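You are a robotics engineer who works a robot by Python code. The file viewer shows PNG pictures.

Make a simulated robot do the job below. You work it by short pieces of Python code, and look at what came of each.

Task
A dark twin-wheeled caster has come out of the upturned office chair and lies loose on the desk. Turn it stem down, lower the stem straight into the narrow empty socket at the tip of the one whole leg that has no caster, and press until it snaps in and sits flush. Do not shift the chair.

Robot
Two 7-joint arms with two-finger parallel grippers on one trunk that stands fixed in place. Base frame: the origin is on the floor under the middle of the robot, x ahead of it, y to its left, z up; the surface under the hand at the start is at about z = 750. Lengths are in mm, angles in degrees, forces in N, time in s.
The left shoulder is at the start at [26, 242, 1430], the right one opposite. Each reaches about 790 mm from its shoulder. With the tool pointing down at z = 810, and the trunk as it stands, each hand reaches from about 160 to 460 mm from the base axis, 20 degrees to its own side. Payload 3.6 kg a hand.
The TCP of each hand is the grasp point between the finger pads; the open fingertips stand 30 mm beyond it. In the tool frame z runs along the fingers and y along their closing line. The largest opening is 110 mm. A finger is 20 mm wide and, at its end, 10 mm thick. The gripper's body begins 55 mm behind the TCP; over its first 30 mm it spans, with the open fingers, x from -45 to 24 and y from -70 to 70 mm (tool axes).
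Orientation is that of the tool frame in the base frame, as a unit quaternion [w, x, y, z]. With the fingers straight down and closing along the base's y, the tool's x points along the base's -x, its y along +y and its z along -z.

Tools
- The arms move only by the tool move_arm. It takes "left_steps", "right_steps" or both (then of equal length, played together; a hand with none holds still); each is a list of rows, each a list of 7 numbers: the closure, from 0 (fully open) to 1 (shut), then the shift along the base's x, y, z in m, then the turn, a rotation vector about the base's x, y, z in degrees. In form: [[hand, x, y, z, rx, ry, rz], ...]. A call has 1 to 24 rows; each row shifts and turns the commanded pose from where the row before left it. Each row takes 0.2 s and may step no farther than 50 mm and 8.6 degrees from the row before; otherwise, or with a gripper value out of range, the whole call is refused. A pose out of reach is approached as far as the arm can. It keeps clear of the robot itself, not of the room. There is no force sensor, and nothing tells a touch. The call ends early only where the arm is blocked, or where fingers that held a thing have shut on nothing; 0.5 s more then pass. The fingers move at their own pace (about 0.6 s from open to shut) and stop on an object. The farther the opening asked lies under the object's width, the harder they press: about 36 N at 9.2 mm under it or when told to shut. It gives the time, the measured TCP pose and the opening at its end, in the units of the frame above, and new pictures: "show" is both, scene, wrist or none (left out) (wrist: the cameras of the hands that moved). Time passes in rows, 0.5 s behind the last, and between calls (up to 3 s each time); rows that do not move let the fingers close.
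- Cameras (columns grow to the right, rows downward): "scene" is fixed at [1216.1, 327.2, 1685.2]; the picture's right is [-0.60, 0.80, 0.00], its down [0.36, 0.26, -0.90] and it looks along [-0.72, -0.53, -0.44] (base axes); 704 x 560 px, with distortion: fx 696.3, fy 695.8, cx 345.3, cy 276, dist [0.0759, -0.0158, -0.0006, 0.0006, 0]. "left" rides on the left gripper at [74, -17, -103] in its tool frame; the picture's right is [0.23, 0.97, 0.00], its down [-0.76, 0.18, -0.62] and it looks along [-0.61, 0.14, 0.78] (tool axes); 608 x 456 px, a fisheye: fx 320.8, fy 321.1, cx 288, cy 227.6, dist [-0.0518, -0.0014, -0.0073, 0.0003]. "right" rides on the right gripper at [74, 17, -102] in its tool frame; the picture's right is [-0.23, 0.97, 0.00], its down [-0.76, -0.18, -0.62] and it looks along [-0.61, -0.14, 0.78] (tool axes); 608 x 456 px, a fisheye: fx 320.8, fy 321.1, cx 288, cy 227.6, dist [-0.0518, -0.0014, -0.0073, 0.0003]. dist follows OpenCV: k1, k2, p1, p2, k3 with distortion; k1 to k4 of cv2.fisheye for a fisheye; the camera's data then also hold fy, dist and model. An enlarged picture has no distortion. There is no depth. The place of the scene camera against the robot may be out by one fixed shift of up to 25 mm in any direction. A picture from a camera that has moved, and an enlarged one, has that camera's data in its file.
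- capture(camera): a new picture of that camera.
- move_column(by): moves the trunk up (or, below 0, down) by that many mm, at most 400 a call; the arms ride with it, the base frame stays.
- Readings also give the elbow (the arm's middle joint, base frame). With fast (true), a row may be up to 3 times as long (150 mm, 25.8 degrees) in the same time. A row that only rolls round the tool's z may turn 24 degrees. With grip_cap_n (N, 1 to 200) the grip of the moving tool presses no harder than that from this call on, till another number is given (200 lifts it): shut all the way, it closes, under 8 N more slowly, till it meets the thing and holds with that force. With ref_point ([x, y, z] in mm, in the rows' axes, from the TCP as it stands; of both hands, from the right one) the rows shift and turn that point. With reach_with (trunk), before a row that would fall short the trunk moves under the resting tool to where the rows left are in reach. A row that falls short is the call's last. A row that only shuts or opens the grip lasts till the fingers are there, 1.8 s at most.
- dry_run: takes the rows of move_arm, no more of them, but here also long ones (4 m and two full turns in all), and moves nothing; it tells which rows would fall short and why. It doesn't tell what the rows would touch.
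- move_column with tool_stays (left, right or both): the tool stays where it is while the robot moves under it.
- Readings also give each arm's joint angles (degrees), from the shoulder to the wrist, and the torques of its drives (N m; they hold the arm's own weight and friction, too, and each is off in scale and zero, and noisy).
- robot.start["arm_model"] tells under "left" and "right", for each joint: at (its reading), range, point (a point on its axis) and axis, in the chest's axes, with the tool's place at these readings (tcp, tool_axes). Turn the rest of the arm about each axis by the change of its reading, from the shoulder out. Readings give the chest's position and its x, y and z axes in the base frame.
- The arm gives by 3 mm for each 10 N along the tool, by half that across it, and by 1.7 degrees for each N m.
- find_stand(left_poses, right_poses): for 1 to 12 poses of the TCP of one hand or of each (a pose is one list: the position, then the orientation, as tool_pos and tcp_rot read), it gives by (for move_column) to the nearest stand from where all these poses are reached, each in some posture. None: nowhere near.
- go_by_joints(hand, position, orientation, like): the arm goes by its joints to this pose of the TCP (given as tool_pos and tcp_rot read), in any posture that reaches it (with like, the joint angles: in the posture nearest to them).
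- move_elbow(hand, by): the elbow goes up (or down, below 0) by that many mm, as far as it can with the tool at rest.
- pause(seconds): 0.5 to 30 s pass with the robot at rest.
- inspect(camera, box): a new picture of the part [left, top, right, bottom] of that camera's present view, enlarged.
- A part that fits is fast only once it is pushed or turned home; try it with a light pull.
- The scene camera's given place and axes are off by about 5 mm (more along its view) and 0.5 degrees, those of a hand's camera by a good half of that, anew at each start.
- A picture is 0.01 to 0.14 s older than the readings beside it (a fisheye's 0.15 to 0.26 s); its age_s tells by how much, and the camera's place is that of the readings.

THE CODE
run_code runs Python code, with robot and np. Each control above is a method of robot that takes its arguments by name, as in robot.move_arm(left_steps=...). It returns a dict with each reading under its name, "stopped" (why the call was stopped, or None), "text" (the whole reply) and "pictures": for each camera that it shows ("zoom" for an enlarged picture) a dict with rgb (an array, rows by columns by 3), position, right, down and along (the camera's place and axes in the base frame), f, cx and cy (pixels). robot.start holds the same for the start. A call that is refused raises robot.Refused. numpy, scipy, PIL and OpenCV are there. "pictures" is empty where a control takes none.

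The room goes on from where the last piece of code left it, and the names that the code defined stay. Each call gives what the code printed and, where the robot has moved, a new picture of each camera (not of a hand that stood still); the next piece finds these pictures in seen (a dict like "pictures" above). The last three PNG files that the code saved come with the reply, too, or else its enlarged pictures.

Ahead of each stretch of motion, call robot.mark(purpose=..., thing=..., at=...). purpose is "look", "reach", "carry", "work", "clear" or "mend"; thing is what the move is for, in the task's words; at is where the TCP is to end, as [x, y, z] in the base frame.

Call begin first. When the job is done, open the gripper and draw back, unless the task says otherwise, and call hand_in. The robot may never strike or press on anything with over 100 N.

Request:
begin()

```text
The code runs in /workdir/runs/start0.
clock: 0.0
left_tool_pos: [410.6, -33.0, 1409.7]
left_tcp_rot: [0.0, -0.001, 1.0, -0.001]
left_opening: 109.9
left_joint angles: [118.5, 4.3, -95.2, 78.6, -99.7, 113.3, -143.4]
left_joint torques: [15.29, 1.36, 4.94, -2.58, -0.02, -0.41, 0.24]
left_elbow: [304.8, 234.7, 1574.7]
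right_tool_pos: [137.1, -579.7, 1466.5]
right_tcp_rot: [0.0, 0.0, 1.0, -0.001]
right_opening: 110.3
right_joint angles: [124.3, 11.0, 66.3, 102.4, 13.8, 119.5, 16.8]
right_joint torques: [7.65, -3.71, -4.19, -3.61, -0.06, -0.06, 0.02]
right_elbow: [267.4, -326.7, 1604.1]
trunk travel left (down, up): [-543.0, 220.0]
chest position: [5.9, -1.6, 1430.0]
chest axes: [[0.9999, 0.0002, -0.0166], [-0.0002, 1.0, 0.0002], [0.0166, -0.0002, 0.9999]]
at 0 s; pictures: scene, right, left
```

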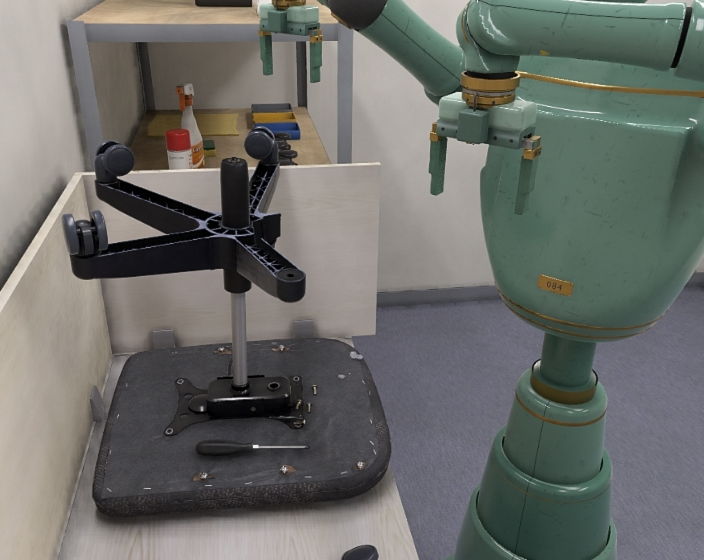

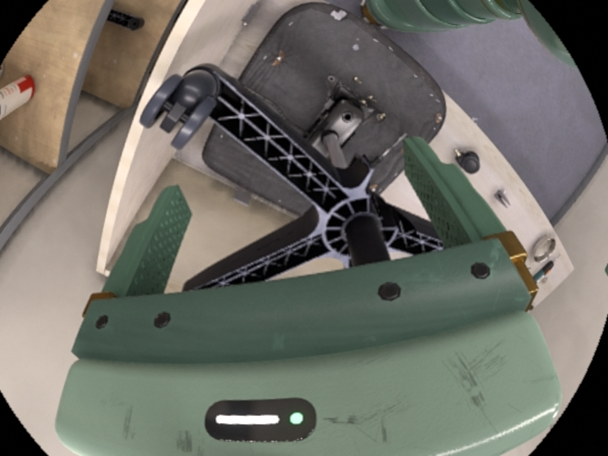

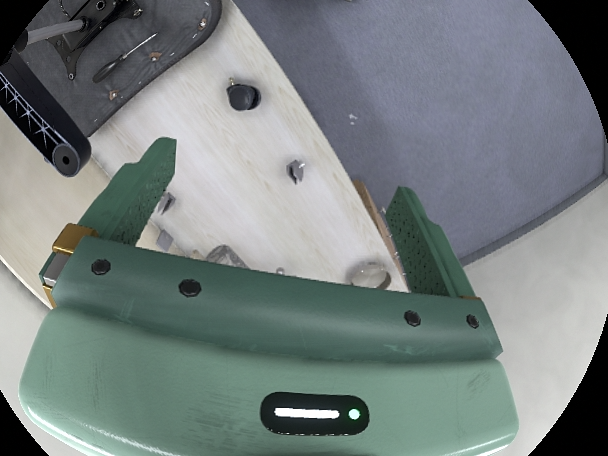

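```python
print(robot.start.keys())
print(robot.start['arm_model'])
for k,p in robot.start['pictures'].items():
    print(k,{a:b for a,b in p.items() if a!='rgb'})
z1=robot.inspect(camera='left',box=[205,60,285,130])
z2=robot.inspect(camera='left',box=[20,110,120,200])
z3=robot.inspect(camera='scene',box=[230,220,350,320])
for z in (z1,z2,z3): print({a:b for a,b in z['pictures']['zoom'].items() if a!='rgb'}, z['pictures']['zoom']['rgb'].shape)
```

```text
dict_keys(['stopped', 'text', 'clock', 'left_tool_pos', 'left_tcp_rot', 'left_opening', 'left_joint angles', 'left_joint torques', 'left_elbow', 'right_tool_pos', 'right_tcp_rot', 'right_opening', 'right_joint angles', 'right_joint torques', 'right_elbow', 'trunk travel left (down, up)', 'chest position', 'chest axes', 'pictures', 'arm_model'])
{'left': {'at': [118.54, 4.33, -95.15, 78.56, -99.67, 113.34, -143.44], 'range': [[-66.0, 170.0], [-23.0, 147.0], [-147.0, 147.0], [2.0, 144.0], [-164.0, 164.0], [-164.0, 164.0], [-172.0, 172.0]], 'point': [[19.5, 174.0, 0.2], [19.5, 242.0, 0.2], [101.5, 249.1, 44.8], [295.9, 236.6, 147.7], [346.2, 156.2, 166.4], [401.1, -31.5, 176.7], [402.0, -31.6, 121.8]], 'axis': [[0.0, -1.0, 0.0002], [-0.4781, 0.0002, 0.8783], [-0.8758, -0.0756, -0.4767], [0.4702, 0.0893, -0.878], [-0.2805, 0.9584, -0.0527], [0.5056, 0.6978, 0.5074], [-0.0161, 0.0014, 0.9999]], 'slides': [False, False, False, False, False, False, False], 'tcp': [404.2, -31.7, -13.2], 'tool_axes': [[-0.9999, -0.0031, -0.0161], [-0.0031, 1.0, -0.0014], [0.0161, -0.0014, -0.9999]]}, 'right': {'at': [124.27, 11.01, 66.28, 102.4, 13.77, 119.47, 16.83], 'range': [[-66.0, 170.0], [-23.0, 147.0], [-147.0, 147.0], [2.0, 144.0], [-164.0, 164.0], [-164.0, 164.0], [-172.0, 172.0]], 'point': [[19.5, -173.4, 0.3], [19.5, -241.4, 0.3], [95.4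, -259.3, 52.1], [261.7, -327.2, 179.7], [233.0, -415.3, 207.0], [127.9, -579.2, 228.5], [128.8, -579.2, 173.5]], 'axis': [[0.0, -1.0, 0.0002], [0.5634, -0.0002, -0.8262], [0.811, -0.1909, 0.5531], [0.4523, -0.3951, -0.7996], [-0.5366, -0.8367, 0.1099], [0.2589, -0.829, -0.4958], [0.0167, -0.0001, -0.9999]], 'slides': [False, False, False, False, False, False, False], 'tcp': [131.1, -579.2, 38.6], 'tool_axes': [[-0.9999, 0.0001, -0.0167], [0.0001, 1.0, -0.0001], [0.0167, -0.0001, -0.9999]]}}
scene {'position': array([1216.1,  327.2, 1685.2]), 'right': array([-0.5954,  0.8035,  0.    ]), 'down': array([ 0.3567,  0.2643, -0.896 ]), 'along': array([-0.7199, -0.5335, -0.444 ]), 'f': 696.3, 'cx': 345.3, 'cy': 276.0, 'fy': 695.8, 'dist': array([ 0.0759, -0.0158, -0.0006,  0.0006,  0.    ]), 'model': 'radial', 'age_s': 0.114}
right {'position': array([  65. , -561.5, 1568.9]), 'right': array([0.2272, 0.9739, 0.    ]), 'down': array([ 0.7608, -0.1775,  0.6244]), 'along': array([ 0.608 , -0.1418, -0.7811]), 'f': 320.8, 'cx': 288.0, 'cy': 227.6, 'fy': 321.1, 'dist': array([-0.0518, -0.0014, -0.0073,  0.0003]), 'model': 'fisheye', 'age_s': 0.229}
left {'position': array([ 334.7,  -49.4, 1512.2]), 'right': array([-0.2289,  0.9735, -0.0023]), 'down': array([0.7615, 0.1806, 0.6225]), 'along': array([ 0.6065,  0.1407, -0.7826]), 'f': 320.8, 'cx': 288.0, 'cy': 227.6, 'fy': 321.1, 'dist': array([-0.0518, -0.0014, -0.0073,  0.0003]), 'model': 'fisheye', 'age_s': 0.182}
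{'position': array([ 334.7,  -49.4, 1512.2]), 'right': array([-0.2289,  0.9735, -0.0023]), 'down': array([0.7615, 0.1806, 0.6225]), 'along': array([ 0.6065,  0.1407, -0.7826]), 'f': 2096.9, 'cx': 628.4, 'cy': 1268.3, 'age_s': 0.182} (608, 608, 3)
{'position': array([ 334.7,  -49.4, 1512.2]), 'right': array([-0.2289,  0.9735, -0.0023]), 'down': array([0.7615, 0.1806, 0.6225]), 'along': array([ 0.6065,  0.1407, -0.7826]), 'f': 829.3, 'cx': 1097.3, 'cy': 584.4, 'age_s': 0.182} (608, 608, 3)
{'position': array([1216.1,  327.2, 1685.2]), 'right': array([-0.5954,  0.8035,  0.    ]), 'down': array([ 0.3567,  0.2643, -0.896 ]), 'along': array([-0.7199, -0.5335, -0.444 ]), 'f': 3921.9, 'cx': 662.9, 'cy': 315.3, 'age_s': 0.114} (563, 704, 3)
at 0 s; pictures: 002_zoom.png, 003_zoom.png, 004_zoom.png
```

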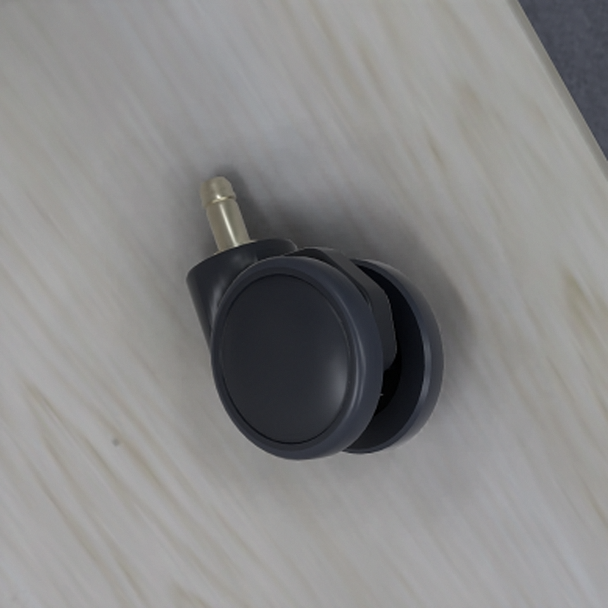

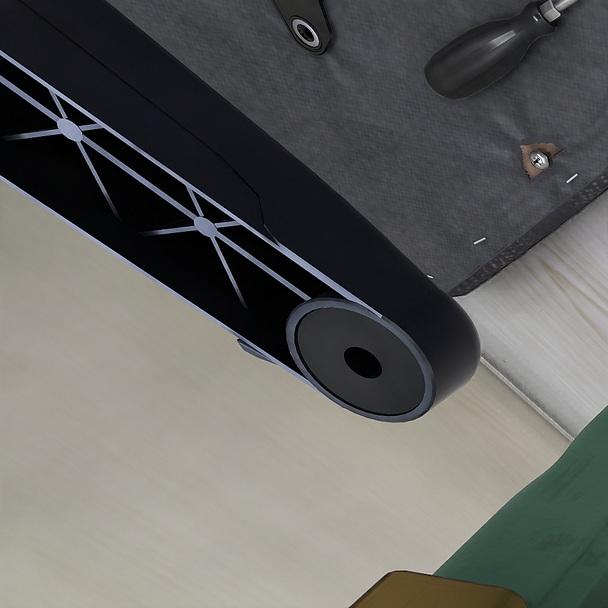

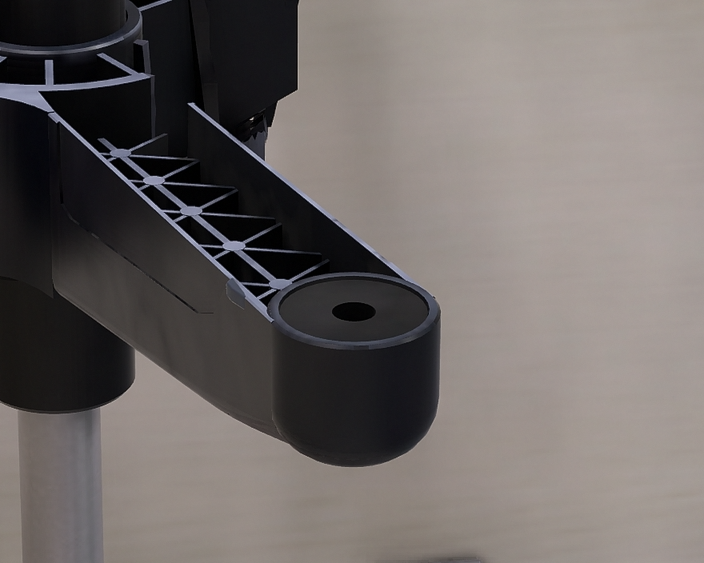

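```python
import cv2
from PIL import Image
from scipy.spatial.transform import Rotation as Rot
np.set_printoptions(precision=3,suppress=True,linewidth=150)
def ray(p,u,v):
    if 'dist' in p:
        K=np.array([[p['f'],0,p['cx']],[0,p['fy'],p['cy']],[0,0,1.]])
        pt=np.array([[[u,v]]],float)
        if p['model']=='fisheye': x,y=cv2.fisheye.undistortPoints(pt,K,np.array(p['dist']))[0,0]
        else: x,y=cv2.undistortPoints(pt,K,np.array(p['dist']))[0,0]
    else: x=(u-p['cx'])/p['f']; y=(v-p['cy'])/p['f']
    d=np.array(p['along'])+x*np.array(p['right'])+y*np.array(p['down'])
    return np.array(p['position'],float),d/np.linalg.norm(d)
def tri(*rs):
    A=np.zeros((3,3));b=np.zeros(3)
    for o,d in rs:
        M=np.eye(3)-np.outer(d,d);A+=M;b+=M@o
    x=np.linalg.solve(A,b)
    return x,[float(np.linalg.norm(np.cross(x-o,d))) for o,d in rs]
def atz(r,z):
    o,d=r; return o+d*(z-o[2])/d[2]
def proj(p,X):
    X=np.atleast_2d(X)-p['position']
    c=np.stack([X@p['right'],X@p['down'],X@p['along']],1)
    if 'dist' in p:
        K=np.array([[p['f'],0,p['cx']],[0,p['fy'],p['cy']],[0,0,1.]])
        if p['model']=='fisheye': return cv2.fisheye.projectPoints(c[None].copy(),np.zeros(3),np.zeros(3),K,np.array(p['dist']))[0].reshape(-1,2)
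        return cv2.projectPoints(c,np.zeros(3),np.zeros(3),K,np.array(p['dist']))[0].reshape(-1,2)
    return np.stack([p['cx']+p['f']*c[:,0]/c[:,2],p['cy']+p['f']*c[:,1]/c[:,2]],1)
def Z(cam,box): return robot.inspect(camera=cam,box=[int(b) for b in box])['pictures']['zoom']
zl_c=z1['pictures']['zoom'];zl_s=z2['pictures']['zoom'];zs_s=z3['pictures']['zoom']
print(tri(ray(zl_s,362.5,362),ray(zs_s,353.5,311.5)))
zr_c=Z('right',[435,130,505,190])
zs_c=Z('scene',[310,500,410,560])
zs_o=Z('scene',[45,125,165,295])
```

```text
(array([ 520.123, -287.112, 1225.16 ]), [3.444850105803208, 3.4448501058032455])
at 0 s; pictures: 005_zoom.png, 006_zoom.png, 007_zoom.png
```

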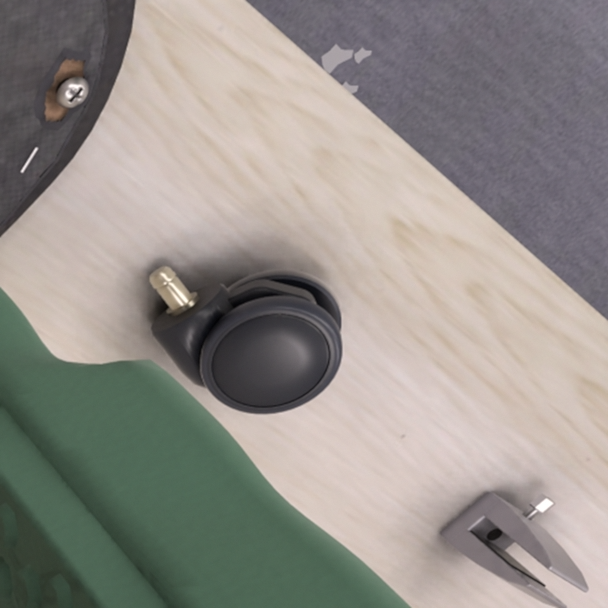

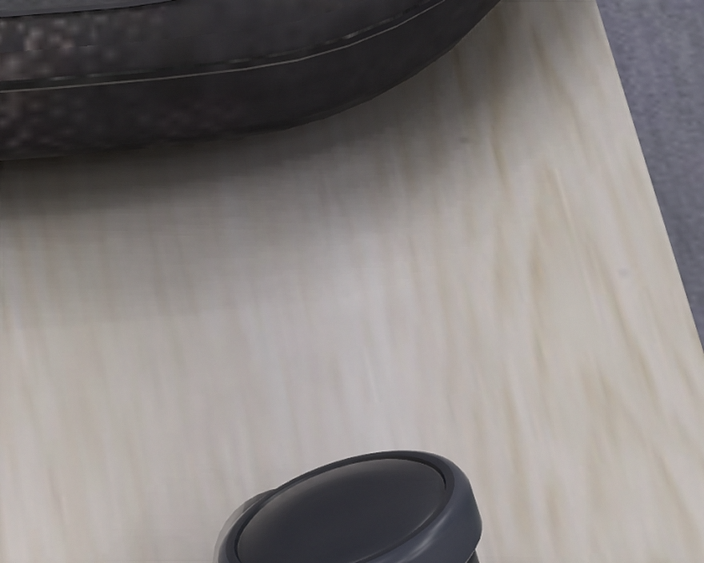

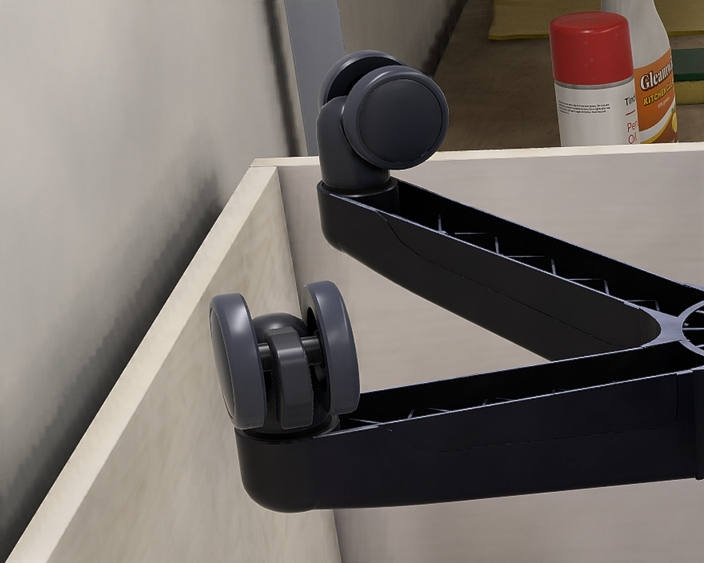

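```python
print('tip',tri(ray(zl_c,215,184),ray(zr_c,160,274)))
print('base',tri(ray(zl_c,235,249),ray(zr_c,184,303)))
print('wheel',tri(ray(zl_c,287,360),ray(zr_c,271,358)))
print('wheel',tri(ray(zl_c,287,360),ray(zs_c,340,520)))
print('spot',tri(ray(zl_c,117,441),ray(zr_c,402,436)))
a1=Z('scene',[52,195,122,275]);a2=Z('scene',[80,130,150,200]);a3=Z('right',[130,55,235,160])
```

```text
tip (array([ 509.546, -147.4  ,  767.709]), [1.0412192724738751, 1.0412192724739513])
base (array([ 524.715, -137.679,  776.255]), [0.5803644050272158, 0.5803644050270519])
wheel (array([ 542.217, -112.906,  817.376]), [0.166277457574871, 0.16627745757487816])
wheel (array([ 554.353, -125.007,  791.527]), [10.61383650793008, 10.613836507930213])
spot (array([ 519.441, -135.536,  954.517]), [11.826700477554379, 11.826700477554242])
at 0 s; pictures: 008_zoom.png, 009_zoom.png, 010_zoom.png
```

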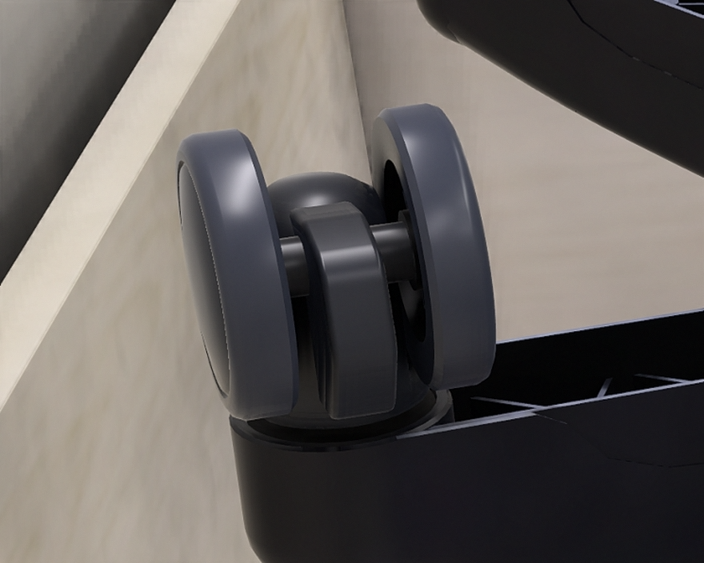

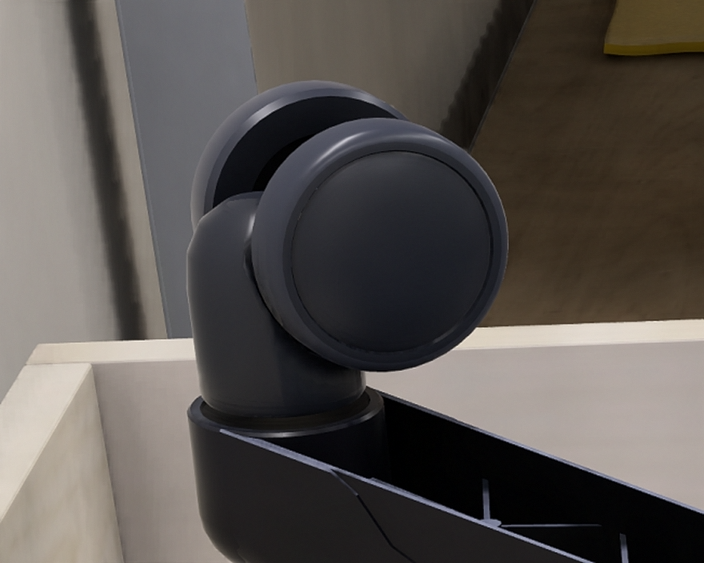

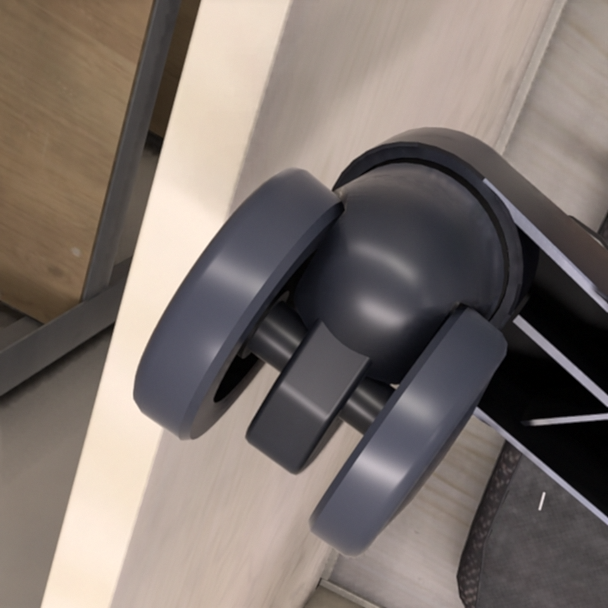

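```python
P=robot.start['pictures']
print('caster near right',tri(ray(P['scene'],261,144),ray(P['right'],177,110)))
print('hub',tri(ray(P['scene'],236,222),ray(P['right'],358,226)))
print('col base',tri(ray(P['scene'],241,386),ray(P['left'],80,22)))
for n,uv in dict(a=(113,181),b=(88,254),c=(266,163),hub=(236,222),stub=(278,215)).items(): print(n,atz(ray(P['scene'],*uv),1225))
for uv in [(232,0),(300,100),(350,178),(385,250),(296,170),(165,203),(163,240),(368,275),(225,258)]: print(uv,atz(ray(P['left'],*uv),750))
for uv in [(378,335),(395,480),(418,560)]: print(uv,atz(ray(P['scene'],*uv),750))
a4=Z('scene',[225,110,305,190])
def up(p,box,k,name,g=1.0):
    im=p['rgb'][box[1]:box[3],box[0]:box[2]].astype(float)/255
    im=(im**g*255).astype(np.uint8)
    im=cv2.resize(im,None,fx=k,fy=k,interpolation=cv2.INTER_CUBIC)
    Image.fromarray(im).save(name); return im
up(zl_c,(160,160,480,480),3,'c1.png',0.6);up(zr_c,(130,230,370,430),4,'c2.png',0.6);up(a4,(0,0,704,563),1,'c3.png',0.6)
```

```text
caster near right (array([ 130.464, -697.052, 1266.953]), [6.546223414727963, 6.54622341472799])
hub (array([ 377.245, -532.667, 1204.209]), [8.984435732756474, 8.98443573275654])
col base (array([ 370.592, -566.289,  822.051]), [6.4177773949563415, 6.417777394956249])
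a [ 401.809 -862.925 1225.   ]
b [ 648.538 -597.517 1225.   ]
c [ 123.068 -700.429 1225.   ]
hub [ 412.418 -507.902 1225.   ]
stub [ 342.868 -471.205 1225.   ]
(232, 0) [ 314.478 -186.23   750.   ]
(300, 100) [534.646  25.602 750.   ]
(350, 178) [715.73  214.174 750.   ]
(385, 250) [943.655 425.165 750.   ]
(296, 170) [728.124  63.324 750.   ]
(165, 203) [ 918.716 -297.648  750.   ]
(163, 240) [1073.339 -306.976  750.   ]
(368, 275) [1069.767  414.911  750.   ]
(225, 258) [1100.745  -88.082  750.   ]
(378, 335) [ -74.669 -524.301  750.   ]
(395, 480) [ 343.11  -202.763  750.   ]
(418, 560) [475.947 -72.399 750.   ]
at 0 s; pictures: c1.png, c2.png, c3.png
```

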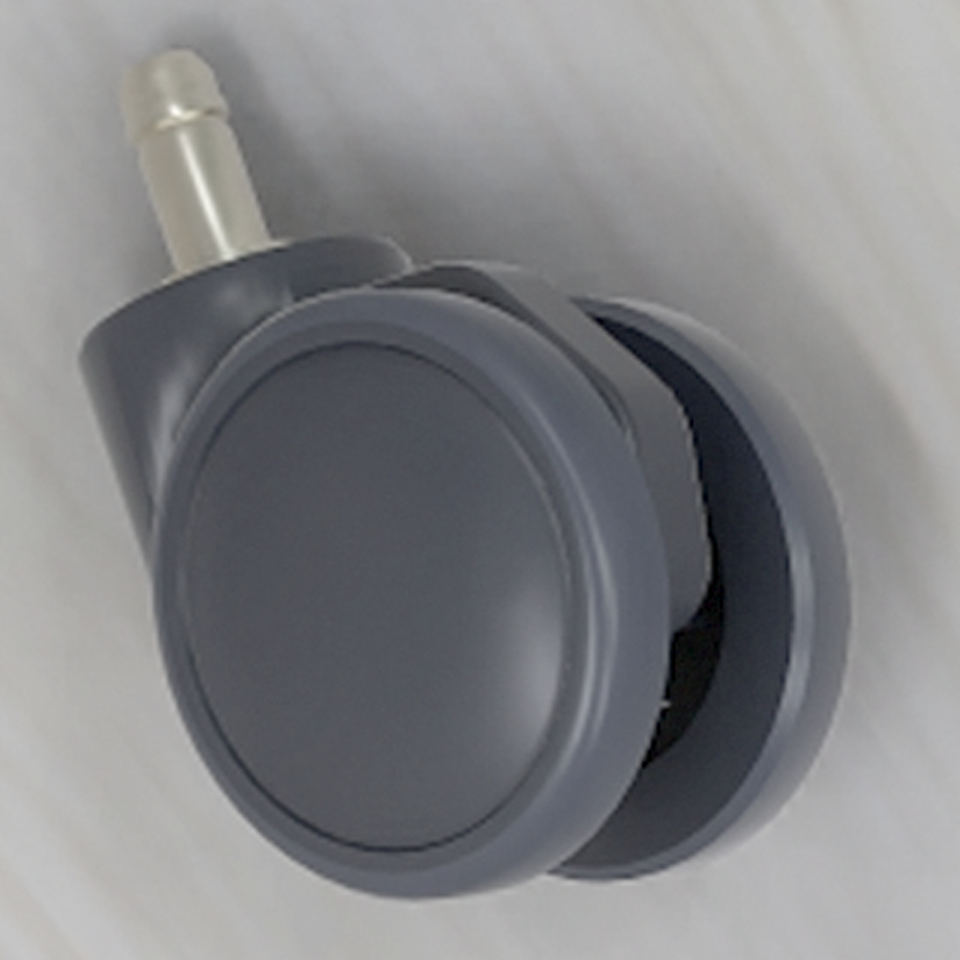

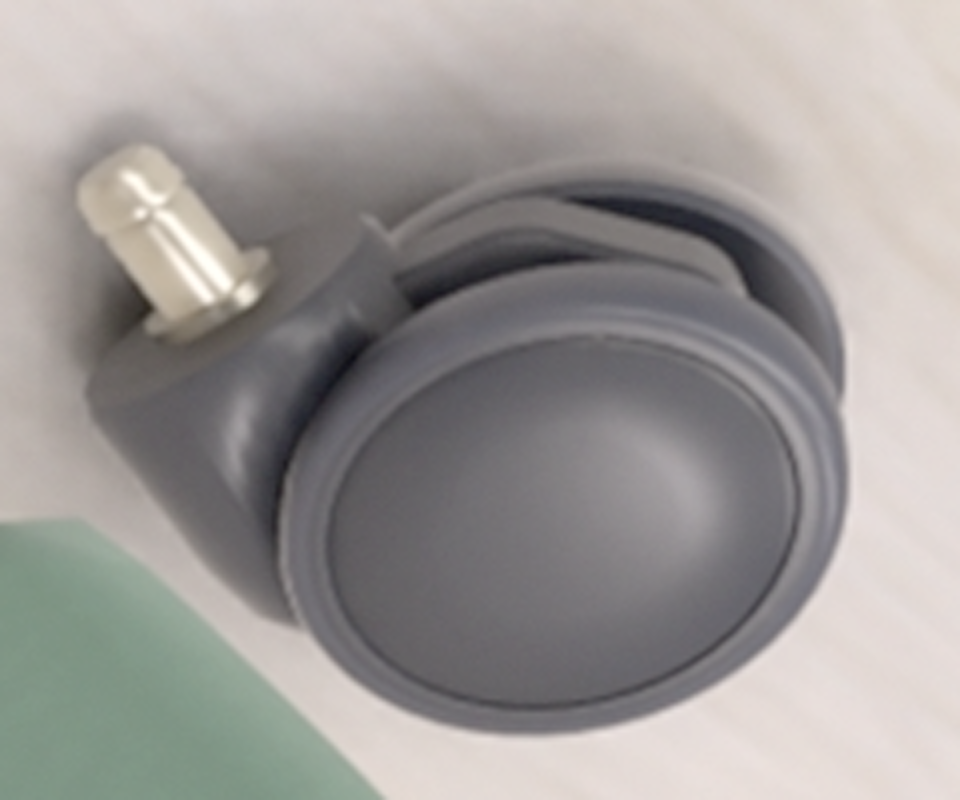

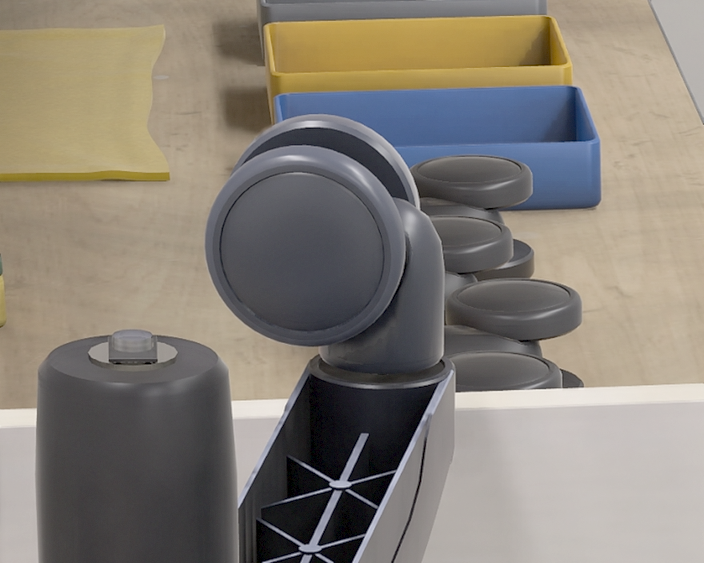

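```python
from scipy.optimize import least_squares
from scipy.ndimage import map_coordinates, gaussian_filter
def unup(pts,box,k): return (np.array(pts,float)+.5)/k-.5+np.array(box[:2])
def ridge(p,pts,n=60,w=3,mode='dark'):
    e=cv2.fitEllipse(np.array(pts,np.float32)); g=gaussian_filter(p['rgb'].astype(float).mean(2),0.8)
    c=np.array(e[0]);a,b=np.array(e[1])/2;th=np.radians(e[2]);R=np.array([[np.cos(th),-np.sin(th)],[np.sin(th),np.cos(th)]])
    out=[]
    for t in np.linspace(0,2*np.pi,n,endpoint=False):
        q=c+R@[a*np.cos(t),b*np.sin(t)];nn=R@[b*np.cos(t),a*np.sin(t)];nn/=np.linalg.norm(nn)
        s=np.arange(-w,w+.01,.1);v=map_coordinates(g,[q[1]+s*nn[1],q[0]+s*nn[0]],order=3)
        i=np.argmin(v) if mode=='dark' else np.argmax(np.gradient(v)*(1 if mode=='up' else -1))
        out.append(q+s[i]*nn)
    return np.array(out)
hl=ridge(zl_c,unup([(355,341),(300,353),(250,388),(205,460),(182,560),(190,660),(225,750),(280,817),(340,847),(400,852),(460,835),(520,780),(555,700),(565,620),(550,520),(510,435),(450,372),(400,347)],(160,160),3))
hr=ridge(zr_c,unup([(590,336),(500,349),(420,388),(360,450),(329,540),(345,610),(400,670),(470,699),(540,706),(620,695),(700,657),(770,585),(798,500),(780,430),(730,377),(660,343)],(130,230),4),w=2)
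def unit(v): v=np.array(v,float); return v/np.linalg.norm(v)
def circres(p,pts,c,n,r):
    o=[]
    for u,v in pts:
        O,d=ray(p,u,v);X=O+d*((c-O)@n)/(d@n);o.append(np.linalg.norm(X-c)-r)
    return o
def f(x):
    n=unit([x[3],x[4],1]);return circres(zl_c,hl,x[:3],n,x[5])+circres(zr_c,hr,x[:3],n,x[5])
for n0 in [(0,-.4),(-.4,-.2),(.3,0)]:
    s=least_squares(f,[542,-113,817,*n0,25]);print(s.x,unit([s.x[3],s.x[4],1]),np.std(s.fun))
```

```text
[ 542.572 -113.806  818.618   -0.133   -0.481   24.167] [-0.119 -0.431  0.895] 0.548633882356305
[ 542.572 -113.806  818.618   -0.133   -0.481   24.167] [-0.119 -0.431  0.895] 0.5486338823563863
[ 542.572 -113.806  818.618   -0.133   -0.481   24.167] [-0.119 -0.431  0.895] 0.548633882356928
at 0 s; pictures: none, as the robot has not moved
```

```python
wc=s.x[:3].copy();w=unit([s.x[3],s.x[4],1])
def plane(p,a,b): return unit(np.cross(ray(p,*a)[1],ray(p,*b)[1]))
nl=plane(zl_c,*unup([(183,133),(224,259)],(160,160),3));nr=plane(zr_c,*unup([(145,211),(206,291)],(130,230),4))
print(unit(np.cross(nl,w)),unit(np.cross(nr,w)),unit(np.cross(nl,nr)))
sd=unit(np.cross(nl,w));sd*=np.sign(-sd[0]);sd2=unit(np.cross(nr,w));sd2*=np.sign(-sd2[0]);sd=unit(sd+sd2)
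tr=np.cross(sd,w)
ring=tri(ray(zl_c,*unup([(181,124)],(160,160),3)[0]),ray(zr_c,*unup([(143,208)],(130,230),4)[0]));print(ring)
print('sd',sd,'tr',tr,'ring rel wheel',[(ring[0]-wc)@a for a in (sd,tr,w)])
def circ(c,n,r,k=80):
    n=unit(n);a=unit(np.cross(n,[.3,.5,.8]));b=np.cross(n,a);t=np.linspace(0,2*np.pi,k)[:,None]
    return c+r*(np.cos(t)*a+np.sin(t)*b)
D=dict(trail=20,h=37,hw=29,R=30,rc=24.2,ww=13,rb=19,L=23,rs=5.2)
def model(O,sd,w,D,sg=1):
    tr=np.cross(sd,w)*sg;A=O-sd*D['h']+tr*D['trail'];cs=[]
    for q in (1,-1):
        cs+=[circ(A+q*w*D['hw'],w,D['rc']),circ(A+q*w*(D['hw']-3),w,D['R']),circ(A+q*w*(D['hw']-D['ww']),w,D['R'])]
    cs+=[circ(O,sd,D['rb']),circ(O+sd*1.5,sd,7.5),circ(O+sd*(D['L']-6),sd,D['rs']),circ(O+sd*D['L'],sd,D['rs']-1.5),np.array([O,O+sd*D['L']])]
    return cs
def overlay(p,cs,name,box=None,k=2,g=.6):
    if box is None: box=(0,0,p['rgb'].shape[1],p['rgb'].shape[0])
    im=up(p,box,k,name,g).copy()
    for c in cs:
        q=(proj(p,c)-np.array(box[:2])+.5)*k-.5
        cv2.polylines(im,[np.round(q*16).astype(np.int32)],False,(255,60,60),1,cv2.LINE_AA,4)
    Image.fromarray(im).save(name)
O=wc-w*D['hw']+sd*D['h']-tr*D['trail'];print(O)
overlay(zl_c,model(O,sd,w,D),'c1.png',(160,160,480,480),3);overlay(zr_c,model(O,sd,w,D),'c2.png',(130,230,370,430),4)
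print([c[:,2].min() for c in model(O,sd,w,D)])
```

```text
[-0.804 -0.486 -0.341] [-0.792 -0.503 -0.347] [0.778 0.487 0.396]
(array([ 513.676, -145.027,  769.419]), [0.9643935351374335, 0.9643935351372787])
sd [-0.798 -0.495 -0.344] tr [-0.591  0.755  0.285] ring rel wheel [np.float64(55.44394998074171), np.float64(-20.50808084590326), np.float64(-27.121662349934233)]
[ 528.318 -134.712  774.236]
[np.float64(807.8028134765872), np.float64(802.5270465240752), np.float64(793.5812018475391), np.float64(755.916914352678), np.float64(756.0086542060875), np.float64(764.9544988826236), np.float64(756.4023744635803), np.float64(766.6797812989961), np.float64(763.50018545575), np.float64(762.8416240830842), np.float64(766.3144847177588)]
at 0 s; pictures: c1.png, c2.png
```

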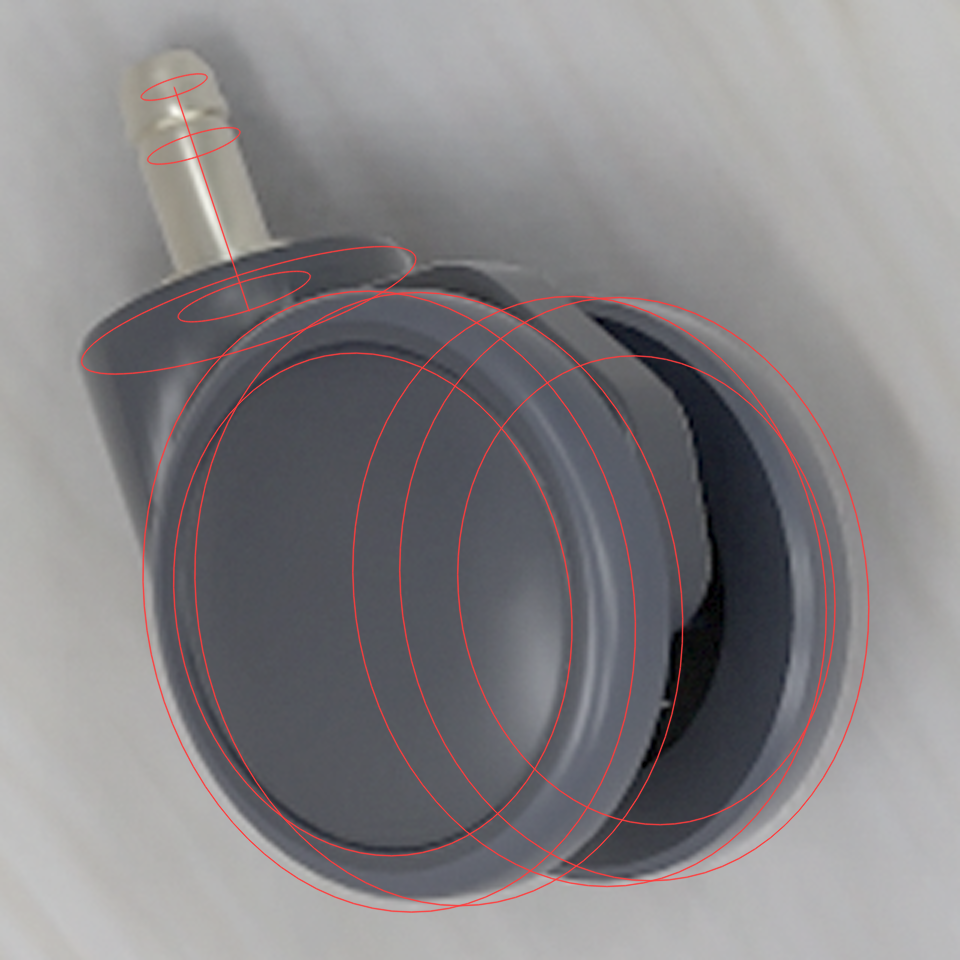

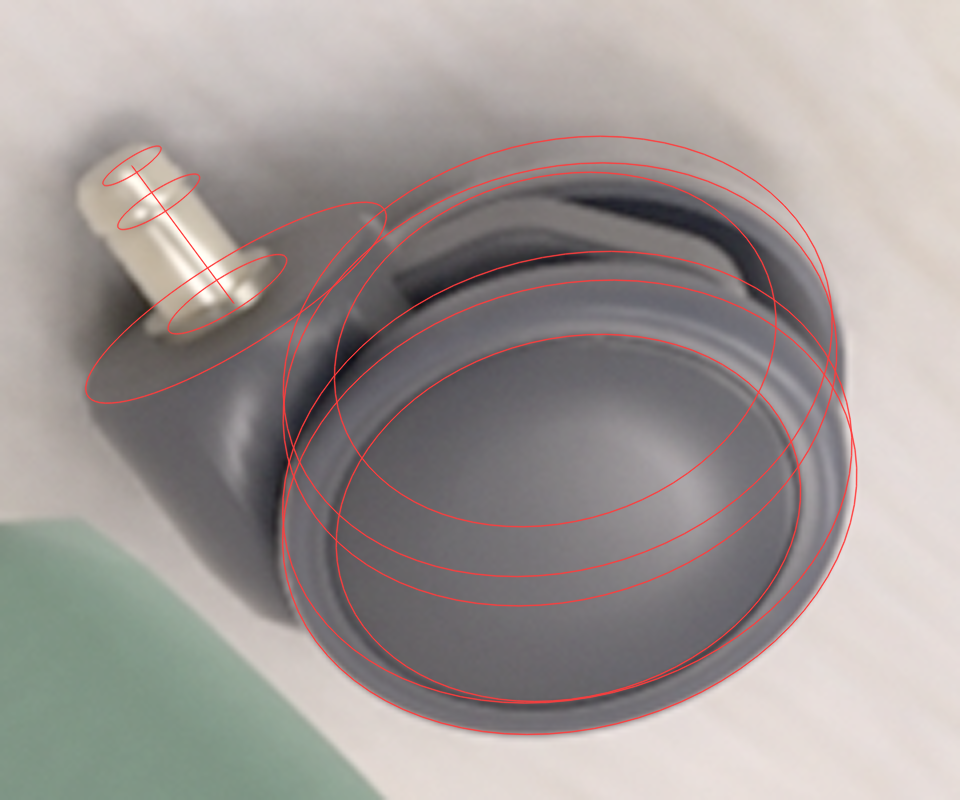

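```python
D.update(hw=27.5,R=29.5,h=37.5,L=25)
A=wc-w*D['hw'];print('A',A)
def quat(R): q=Rot.from_matrix(R).as_quat(); return [q[3],q[0],q[1],q[2]]
def Rq(q): return Rot.from_quat([q[1],q[2],q[3],q[0]]).as_matrix()
def pose(p,R): return [float(v) for v in list(p)+quat(R)]
yh=unit(np.cross(w,[0,0,1]))
def Rgrasp(tilt,roll=0):
    z=-w;y=Rot.from_rotvec(z*np.radians(roll)).apply(yh);x=np.cross(y,z);R=np.stack([x,y,z],1)
    return R@Rot.from_euler('y',tilt,degrees=True).as_matrix()
for roll in (0,-20,-40):
  for tilt in (0,10,20,26,40):
    R=Rgrasp(tilt,roll)
    r=robot.find_stand(left_poses=[pose(A,R)]);r2=robot.find_stand(right_poses=[pose(A,R)])
    print(roll,tilt,R[:,2],R[:,0],R[:,1]@tr,r['text'].replace('\n',' | '),'||',r2['text'].replace('\n',' | '))
for uv in [(222,0),(218,25),(205,42),(150,88),(92,135)]: print(uv,atz(ray(P['left'],*uv),790))
```

```text
A [ 545.849 -101.961  794.017]
0 0 [ 0.119  0.431 -0.895] [-0.239 -0.862 -0.447] 0.7706731241048838 by: -500.0 || by: -300.0
0 10 [ 0.076  0.274 -0.959] [-0.256 -0.924 -0.285] 0.7706731241048838 by: -500.0 || by: -300.0
0 20 [ 0.03   0.11  -0.993] [-0.265 -0.958 -0.114] 0.7706731241048836 by: -500.0 || by: -300.0
0 26 [ 0.003  0.009 -1.   ] [-0.267 -0.964 -0.01 ] 0.7706731241048838 by: -500.0 || by: -300.0
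0 40 [-0.062 -0.224 -0.973] [-0.259 -0.937  0.233] 0.7706731241048838 by: -500.0 || by: -300.0
-20 0 [ 0.119  0.431 -0.895] [ 0.106 -0.901 -0.42 ] 0.5062501202608616 by: -500.0 || by: -300.0
-20 10 [ 0.136  0.268 -0.954] [ 0.083 -0.962 -0.258] 0.5062501202608616 by: -500.0 || by: -300.0
-20 20 [ 0.148  0.096 -0.984] [ 0.058 -0.994 -0.089] 0.5062501202608615 by: -500.0 || by: -300.0
-20 26 [ 0.153 -0.008 -0.988] [ 0.043 -0.999  0.015] 0.5062501202608616 by: -500.0 || by: -300.0
-20 40 [ 0.159 -0.249 -0.955] [ 0.004 -0.967  0.253] 0.5062501202608616 by: -400.0 || by: -300.0
-40 0 [ 0.119  0.431 -0.895] [ 0.437 -0.832 -0.342] 0.18076588045733688 by: -500.0 || by: -300.0
-40 10 [ 0.193  0.28  -0.94 ] [ 0.409 -0.894 -0.182] 0.18076588045733688 by: -500.0 || by: -300.0
-40 20 [ 0.261  0.12  -0.958] [ 0.37  -0.929 -0.016] 0.1807658804573369 by: -500.0 || by: -300.0
-40 26 [ 0.299  0.022 -0.954] [ 0.34  -0.936  0.084] 0.18076588045733688 by: -500.0 || by: -500.0
-40 40 [ 0.372 -0.205 -0.905] [ 0.258 -0.914  0.313] 0.18076588045733688 by: -400.0 || by: -300.0
(222, 0) [ 318.118 -201.073  790.   ]
(218, 25) [ 380.277 -197.358  790.   ]
(205, 42) [ 424.825 -219.282  790.   ]
(150, 88) [ 552.8   -341.758  790.   ]
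(92, 135) [ 701.156 -521.912  790.   ]
at 0 s; pictures: scene
```

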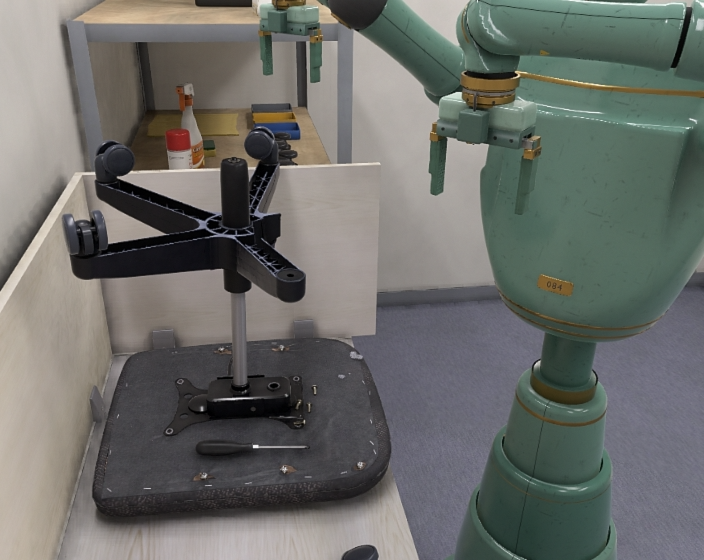

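```python
AM=robot.start['arm_model']
def fk(h,q,cp=None,cR=None):
    m=AM[h];R=np.eye(3);t=np.zeros(3);pts=[]
    for i in range(7):
        p=np.array(m['point'][i]);pts.append(R@p+t)
        Ri=Rot.from_rotvec(unit(m['axis'][i])*np.radians(q[i]-m['at'][i])).as_matrix()
        t=R@(p-Ri@p)+t;R=R@Ri
    pts.append(R@np.array(m['tcp'])+t);pts=np.array(pts);Rt=R@np.array(m['tool_axes']).T
    if cp is not None: pts=pts@cR.T+cp;Rt=cR@Rt
    return pts,Rt
cp0=np.array(robot.start['chest position']);cR0=np.array(robot.start['chest axes']).T
for h in ('left','right'):
    pts,R=fk(h,robot.start[h+'_joint angles'],cp0,cR0);print(pts,np.linalg.norm(np.diff(pts,axis=0),axis=1))
    print(fk(h,[0,0,0,0,0,0,0]));print(fk(h,[0,0,0,90,0,0,0]))
def ik(h,p,R,q0,cp,cR,wq=.002):
    lo,hi=np.array(AM[h]['range']).T
    def f(q):
        pts,Rt=fk(h,q,cp,cR)
        return np.r_[pts[-1]-p,Rot.from_matrix(Rt@R.T).as_rotvec()*300,wq*(q-q0)]
    s=least_squares(f,np.clip(q0,lo+1.01,hi-1.01),bounds=(lo+1,hi-1))
    return s.x,np.linalg.norm(s.fun[:6])
Rd=Rq([0,0,1,0])
for h,y in(('left',242),):
  for z in (810,):
    for x in range(400,1000,25):
        print(x,z,robot.find_stand(left_poses=[pose([x,y,z],Rd)])['text'])
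```

```text
[[  25.367  172.404 1429.911]
 [  25.353  240.404 1429.925]
 [ 108.117  247.462 1473.104]
 [ 304.284  234.868 1572.602]
 [ 354.865  154.416 1590.3  ]
 [ 409.848  -33.325 1599.355]
 [ 409.846  -33.352 1544.445]
 [ 409.826  -33.273 1409.422]] [ 68.     93.617 220.317  96.665 195.836  54.91  135.023]
(array([[  19.5  ,  174.   ,    0.2  ],
       [  19.512,  242.   ,    0.18 ],
       [  19.517,  242.004,  -93.434],
       [  48.798,  242.02 , -311.788],
       [  19.639,  241.95 , -403.95 ],
       [  19.707,  241.946, -599.785],
       [  19.697,  241.94 , -654.692],
       [  19.767,  241.992, -789.71 ]]), array([[-1., -0.,  0.],
       [-0.,  1., -0.],
       [-0., -0., -1.]]))
(array([[  19.5  ,  174.   ,    0.2  ],
       [  19.512,  242.   ,    0.18 ],
       [  19.517,  242.004,  -93.434],
       [  48.798,  242.02 , -311.788],
       [ 140.96 ,  241.965, -340.947],
       [ 336.795,  242.003, -340.88 ],
       [ 391.702,  242.009, -340.889],
       [ 526.72 ,  242.09 , -340.82 ]]), array([[ 0.,  0.,  1.],
       [-0.,  1., -0.],
       [-1., -0.,  0.]]))
[[  25.438 -174.996 1429.942]
 [  25.451 -242.996 1429.928]
 [ 102.183 -260.875 1480.501]
 [ 270.547 -328.735 1605.401]
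 [ 242.334 -416.861 1633.123]
 [ 137.675 -580.826 1656.24 ]
 [ 137.743 -580.812 1601.231]
 [ 138.001 -580.779 1466.306]] [ 68.     93.622 220.344  96.596 195.888  55.009 134.925]
(array([[  19.5  , -173.4  ,    0.3  ],
       [  19.489, -241.4  ,    0.321],
       [  19.554, -241.45 ,  -93.297],
       [  48.795, -241.517, -311.684],
       [  19.731, -241.539, -403.803],
       [  19.802, -241.613, -599.689],
       [  19.801, -241.612, -654.697],
       [  19.886, -241.623, -789.616]]), array([[-1., -0.,  0.],
       [-0.,  1., -0.],
       [-0., -0., -1.]]))
(array([[  19.5  , -173.4  ,    0.3  ],
       [  19.489, -241.4  ,    0.321],
       [  19.554, -241.45 ,  -93.297],
       [  48.795, -241.517, -311.684],
       [ 140.914, -241.515, -340.749],
       [ 336.8  , -241.525, -340.678],
       [ 391.808, -241.507, -340.679],
       [ 526.727, -241.475, -340.594]]), array([[ 0., -0.,  1.],
       [-0.,  1.,  0.],
       [-1., -0.,  0.]]))
400 810 by: -200.0
425 810 by: -200.0
450 810 by: -200.0
475 810 by: -200.0
500 810 by: -300.0
525 810 by: -300.0
550 810 by: -300.0
575 810 by: -400.0
600 810 by: -400.0
625 810 by: -500.0
650 810 by: -500.0
675 810 by: -500.0
700 810 by: -500.0
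725 810 by: -500.0
750 810 by: None
775 810 by: None
800 810 by: None
825 810 by: None
850 810 by: None
875 810 by: None
900 810 by: None
925 810 by: None
950 810 by: None
975 810 by: None
at 0 s; pictures: scene
```

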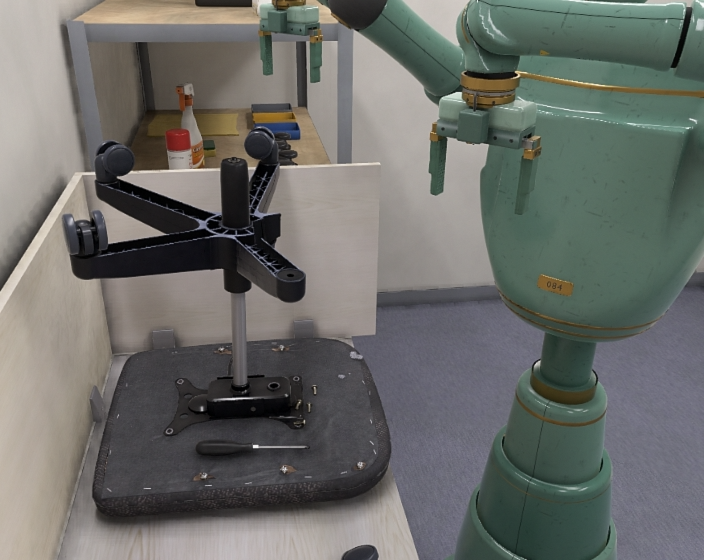

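```python
import time
t0=time.time();res={}
def by(x,z):
    r=robot.find_stand(left_poses=[pose([x,242,z],Rd)]);b=r.get('by');return -999 if b is None else b
for z in (500,600,700,800,900):
    xs=np.arange(250,800,20);row=[by(x,z) for x in xs];res[z]=row
    print(z,{b:int(xs[np.array(row)==b].max()) for b in sorted(set(row),reverse=True)},time.time()-t0)
    if time.time()-t0>80:break
```

```text
500 {-300.0: 290, -400.0: 470, -500.0: 690, -999: 790} 3.195106029510498
600 {-200.0: 270, -300.0: 430, -400.0: 550, -500.0: 730, -999: 790} 6.405639171600342
700 {-200.0: 410, -300.0: 510, -400.0: 590, -500.0: 750, -999: 790} 9.557884216308594
800 {-100.0: 370, -200.0: 470, -300.0: 550, -400.0: 610, -500.0: 750, -999: 790} 12.654875993728638
900 {0.0: 370, -100.0: 450, -200.0: 510, -300.0: 570, -400.0: 610, -500.0: 710, -999: 790} 15.684008121490479
at 0 s; pictures: scene
```

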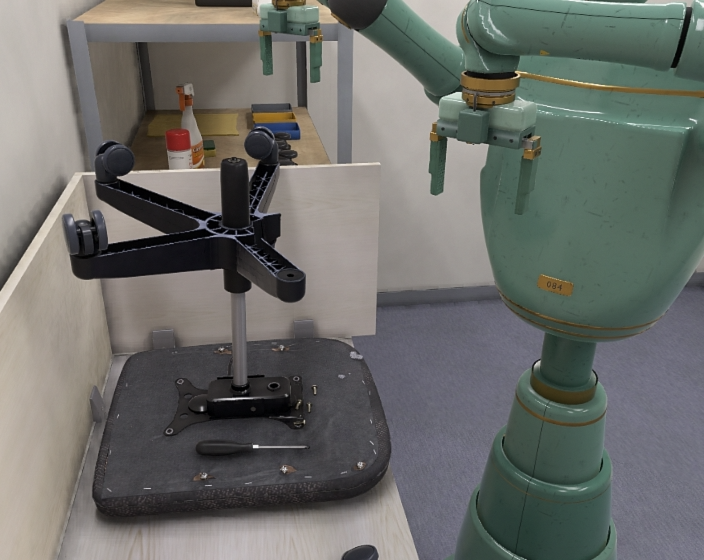

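```python
def onplane(p,uv,c,n):
    o,d=ray(p,*uv);return o+d*((c-o)@n)/(d@n)
cl=onplane(zl_c,cv2.fitEllipse(hl.astype(np.float32))[0],wc,w)-w*27.5
for uv in unup([(380,283),(440,265),(470,270),(500,293),(560,355),(620,420)],(160,160),3):
    X=onplane(zl_c,uv,cl+w*6.5,w)-cl;print('L',X@tr,-X@sd,np.hypot(X@tr,X@sd),np.degrees(np.arctan2(X@sd,X@tr)))
cr=onplane(zr_c,cv2.fitEllipse(hr.astype(np.float32))[0],wc,w)-w*27.5
for uv in unup([(400,275),(490,235),(530,228),(580,240),(680,265)],(130,230),4):
    X=onplane(zr_c,uv,cr+w*6.5,w)-cr;print('R',X@tr,-X@sd,np.hypot(X@tr,X@sd),np.degrees(np.arctan2(X@sd,X@tr)))
print('col top',atz(ray(P['scene'],233,160),1320),atz(ray(P['scene'],233,160),1330))
print('panel top',atz(ray(P['scene'],380,164),1170),atz(ray(P['scene'],380,164),1200),atz(ray(P['scene'],375,334),760))
r=robot.dry_run(left_steps=[[0,.05,0,0,0,0,40]]);print(r['text'])
zz=Z('left',[120,0,400,280])
```

```text
L 0.22071633686267322 -31.58917751009678 31.58994858282872 89.59967590856233
L 7.849918938496079 -30.73864796363713 31.72515888019117 75.67421162350591
L 11.114727271255216 -29.093703792048665 31.144514166283784 69.09154068915406
L 13.702669346862537 -25.879262106180416 29.283089905094233 62.09947191176256
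L 18.283521715826502 -18.051400456488913 25.693194133342537 44.633977815831095
L 22.755585866182283 -9.956543760001983 24.838467178109628 23.631438110883654
R -1.964989140633288 -32.12015260183485 32.18020176269821 93.50077563151468
R 8.236384769326431 -30.890239063303774 31.969437021262213 75.07033583721574
R 12.05215524577871 -29.107942495775614 31.504392747769813 67.50797989671665
R 15.521362195330987 -24.502811062919353 29.00517944064082 57.64769156068769
R 22.355604788505335 -15.234863790027253 27.053172460185262 34.27358848356016
col top [ 370.719 -546.654 1320.   ] [ 393.867 -522.726 1330.   ]
panel top [-168.771 -592.89  1170.   ] [ -88.13  -539.314 1200.   ] [ -60.368 -524.124  760.   ]
every row is in reach
at 0 s; pictures: scene, 210_zoom.png
```

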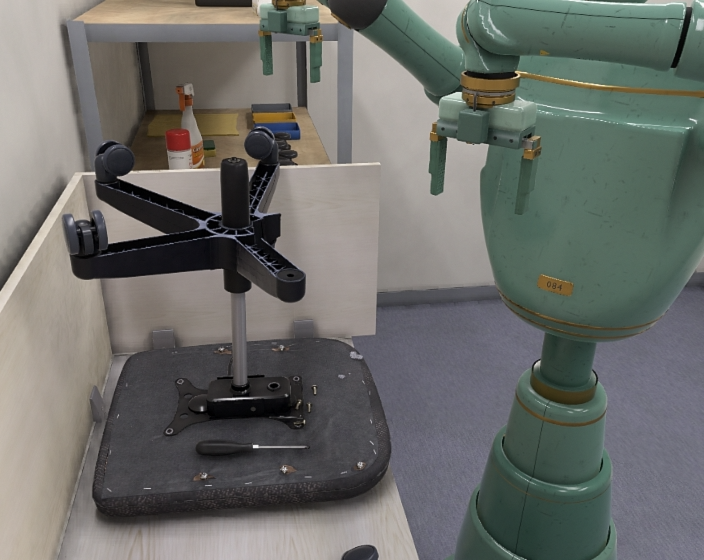

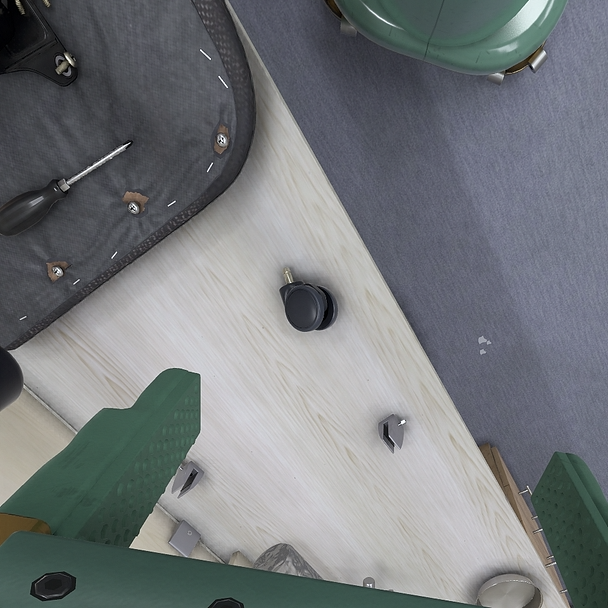

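```python
st=robot.start
def cur(h,r=None):
    r=r or st;return np.array(r[h+'_tool_pos'],float),Rq(r[h+'_tcp_rot'])
def row(g,p0,R0,p1,R1): return [float(g)]+[float(v) for v in (np.array(p1)-p0)/1000]+[float(v) for v in Rot.from_matrix(R1@R0.T).as_rotvec(degrees=True)]
pl,Rl=cur('left');pr,Rr=cur('right')
for t in (0,10,20):
    print(t,robot.dry_run(left_steps=[row(0,pl,Rl,A,Rgrasp(t))])['text'])
for x in (560,600,620,640,660,700,740):
    print(x,robot.dry_run(left_steps=[row(0,pl,Rl,[x,242,840],Rd)])['text'])
Rr1=Rot.from_euler('yz',[-30,23],degrees=True).as_matrix()@Rd
for p in ([217,-413,1375],[247,-403,1380],[240,-420,1380]):
    print(p,robot.dry_run(right_steps=[row(0,pr,Rr,p,Rr1)])['text'])
```

```text
0 left hand would fall short: row 1 (row 1: joint 2 at its end (1 is at the shoulder); short by 267.0 mm and 33.0 degrees; the last pose is in reach with the trunk moved by -450.0 mm; with reach_with the robot looks for a place from which the rows are in reach)
10 left hand would fall short: row 1 (row 1: joint 2 at its end (1 is at the shoulder); short by 254.0 mm and 30.0 degrees; the last pose is in reach with the trunk moved by -450.0 mm; with reach_with the robot looks for a place from which the rows are in reach)
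20 left hand would fall short: row 1 (row 1: joint 2 at its end (1 is at the shoulder); short by 245.0 mm and 29.0 degrees; the last pose is in reach with the trunk moved by -400.0 mm; with reach_with the robot looks for a place from which the rows are in reach)
560 left hand would fall short: row 1 (row 1: joint 7 at its end (1 is at the shoulder); short by 111.0 mm and 0.0 degrees; the last pose is in reach with the trunk moved by -200.0 mm; with reach_with the robot looks for a place from which the rows are in reach)
600 left hand would fall short: row 1 (row 1: joint 7 at its end (1 is at the shoulder); short by 160.0 mm and 0.0 degrees; the last pose is in reach with the trunk moved by -250.0 mm; with reach_with the robot looks for a place from which the rows are in reach)
620 left hand would fall short: row 1 (row 1: joint 7 at its end (1 is at the shoulder); short by 185.0 mm and 0.0 degrees; the last pose is in reach with the trunk moved by -300.0 mm; with reach_with the robot looks for a place from which the rows are in reach)
640 left hand would fall short: row 1 (row 1: joint 7 at its end (1 is at the shoulder); short by 211.0 mm and 0.0 degrees; the last pose is in reach with the trunk moved by -300.0 mm; with reach_with the robot looks for a place from which the rows are in reach)
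660 left hand would fall short: row 1 (row 1: joint 7 at its end (1 is at the shoulder); short by 236.0 mm and 0.0 degrees; the last pose is in reach with the trunk moved by -350.0 mm; with reach_with the robot looks for a place from which the rows are in reach)
700 left hand would fall short: row 1 (row 1: joint 7 at its end (1 is at the shoulder); short by 285.0 mm and 0.0 degrees; the last pose is in reach with the trunk moved by -450.0 mm; with reach_with the robot looks for a place from which the rows are in reach)
740 left hand would fall short: row 1 (row 1: joint 7 at its end (1 is at the shoulder); short by 332.0 mm and 0.0 degrees; the last pose is in reach with the trunk moved by -450.0 mm; with reach_with the robot looks for a place from which the rows are in reach)
[217, -413, 1375] every row is in reach
[247, -403, 1380] every row is in reach
[240, -420, 1380] every row is in reach
at 0 s; pictures: scene
```

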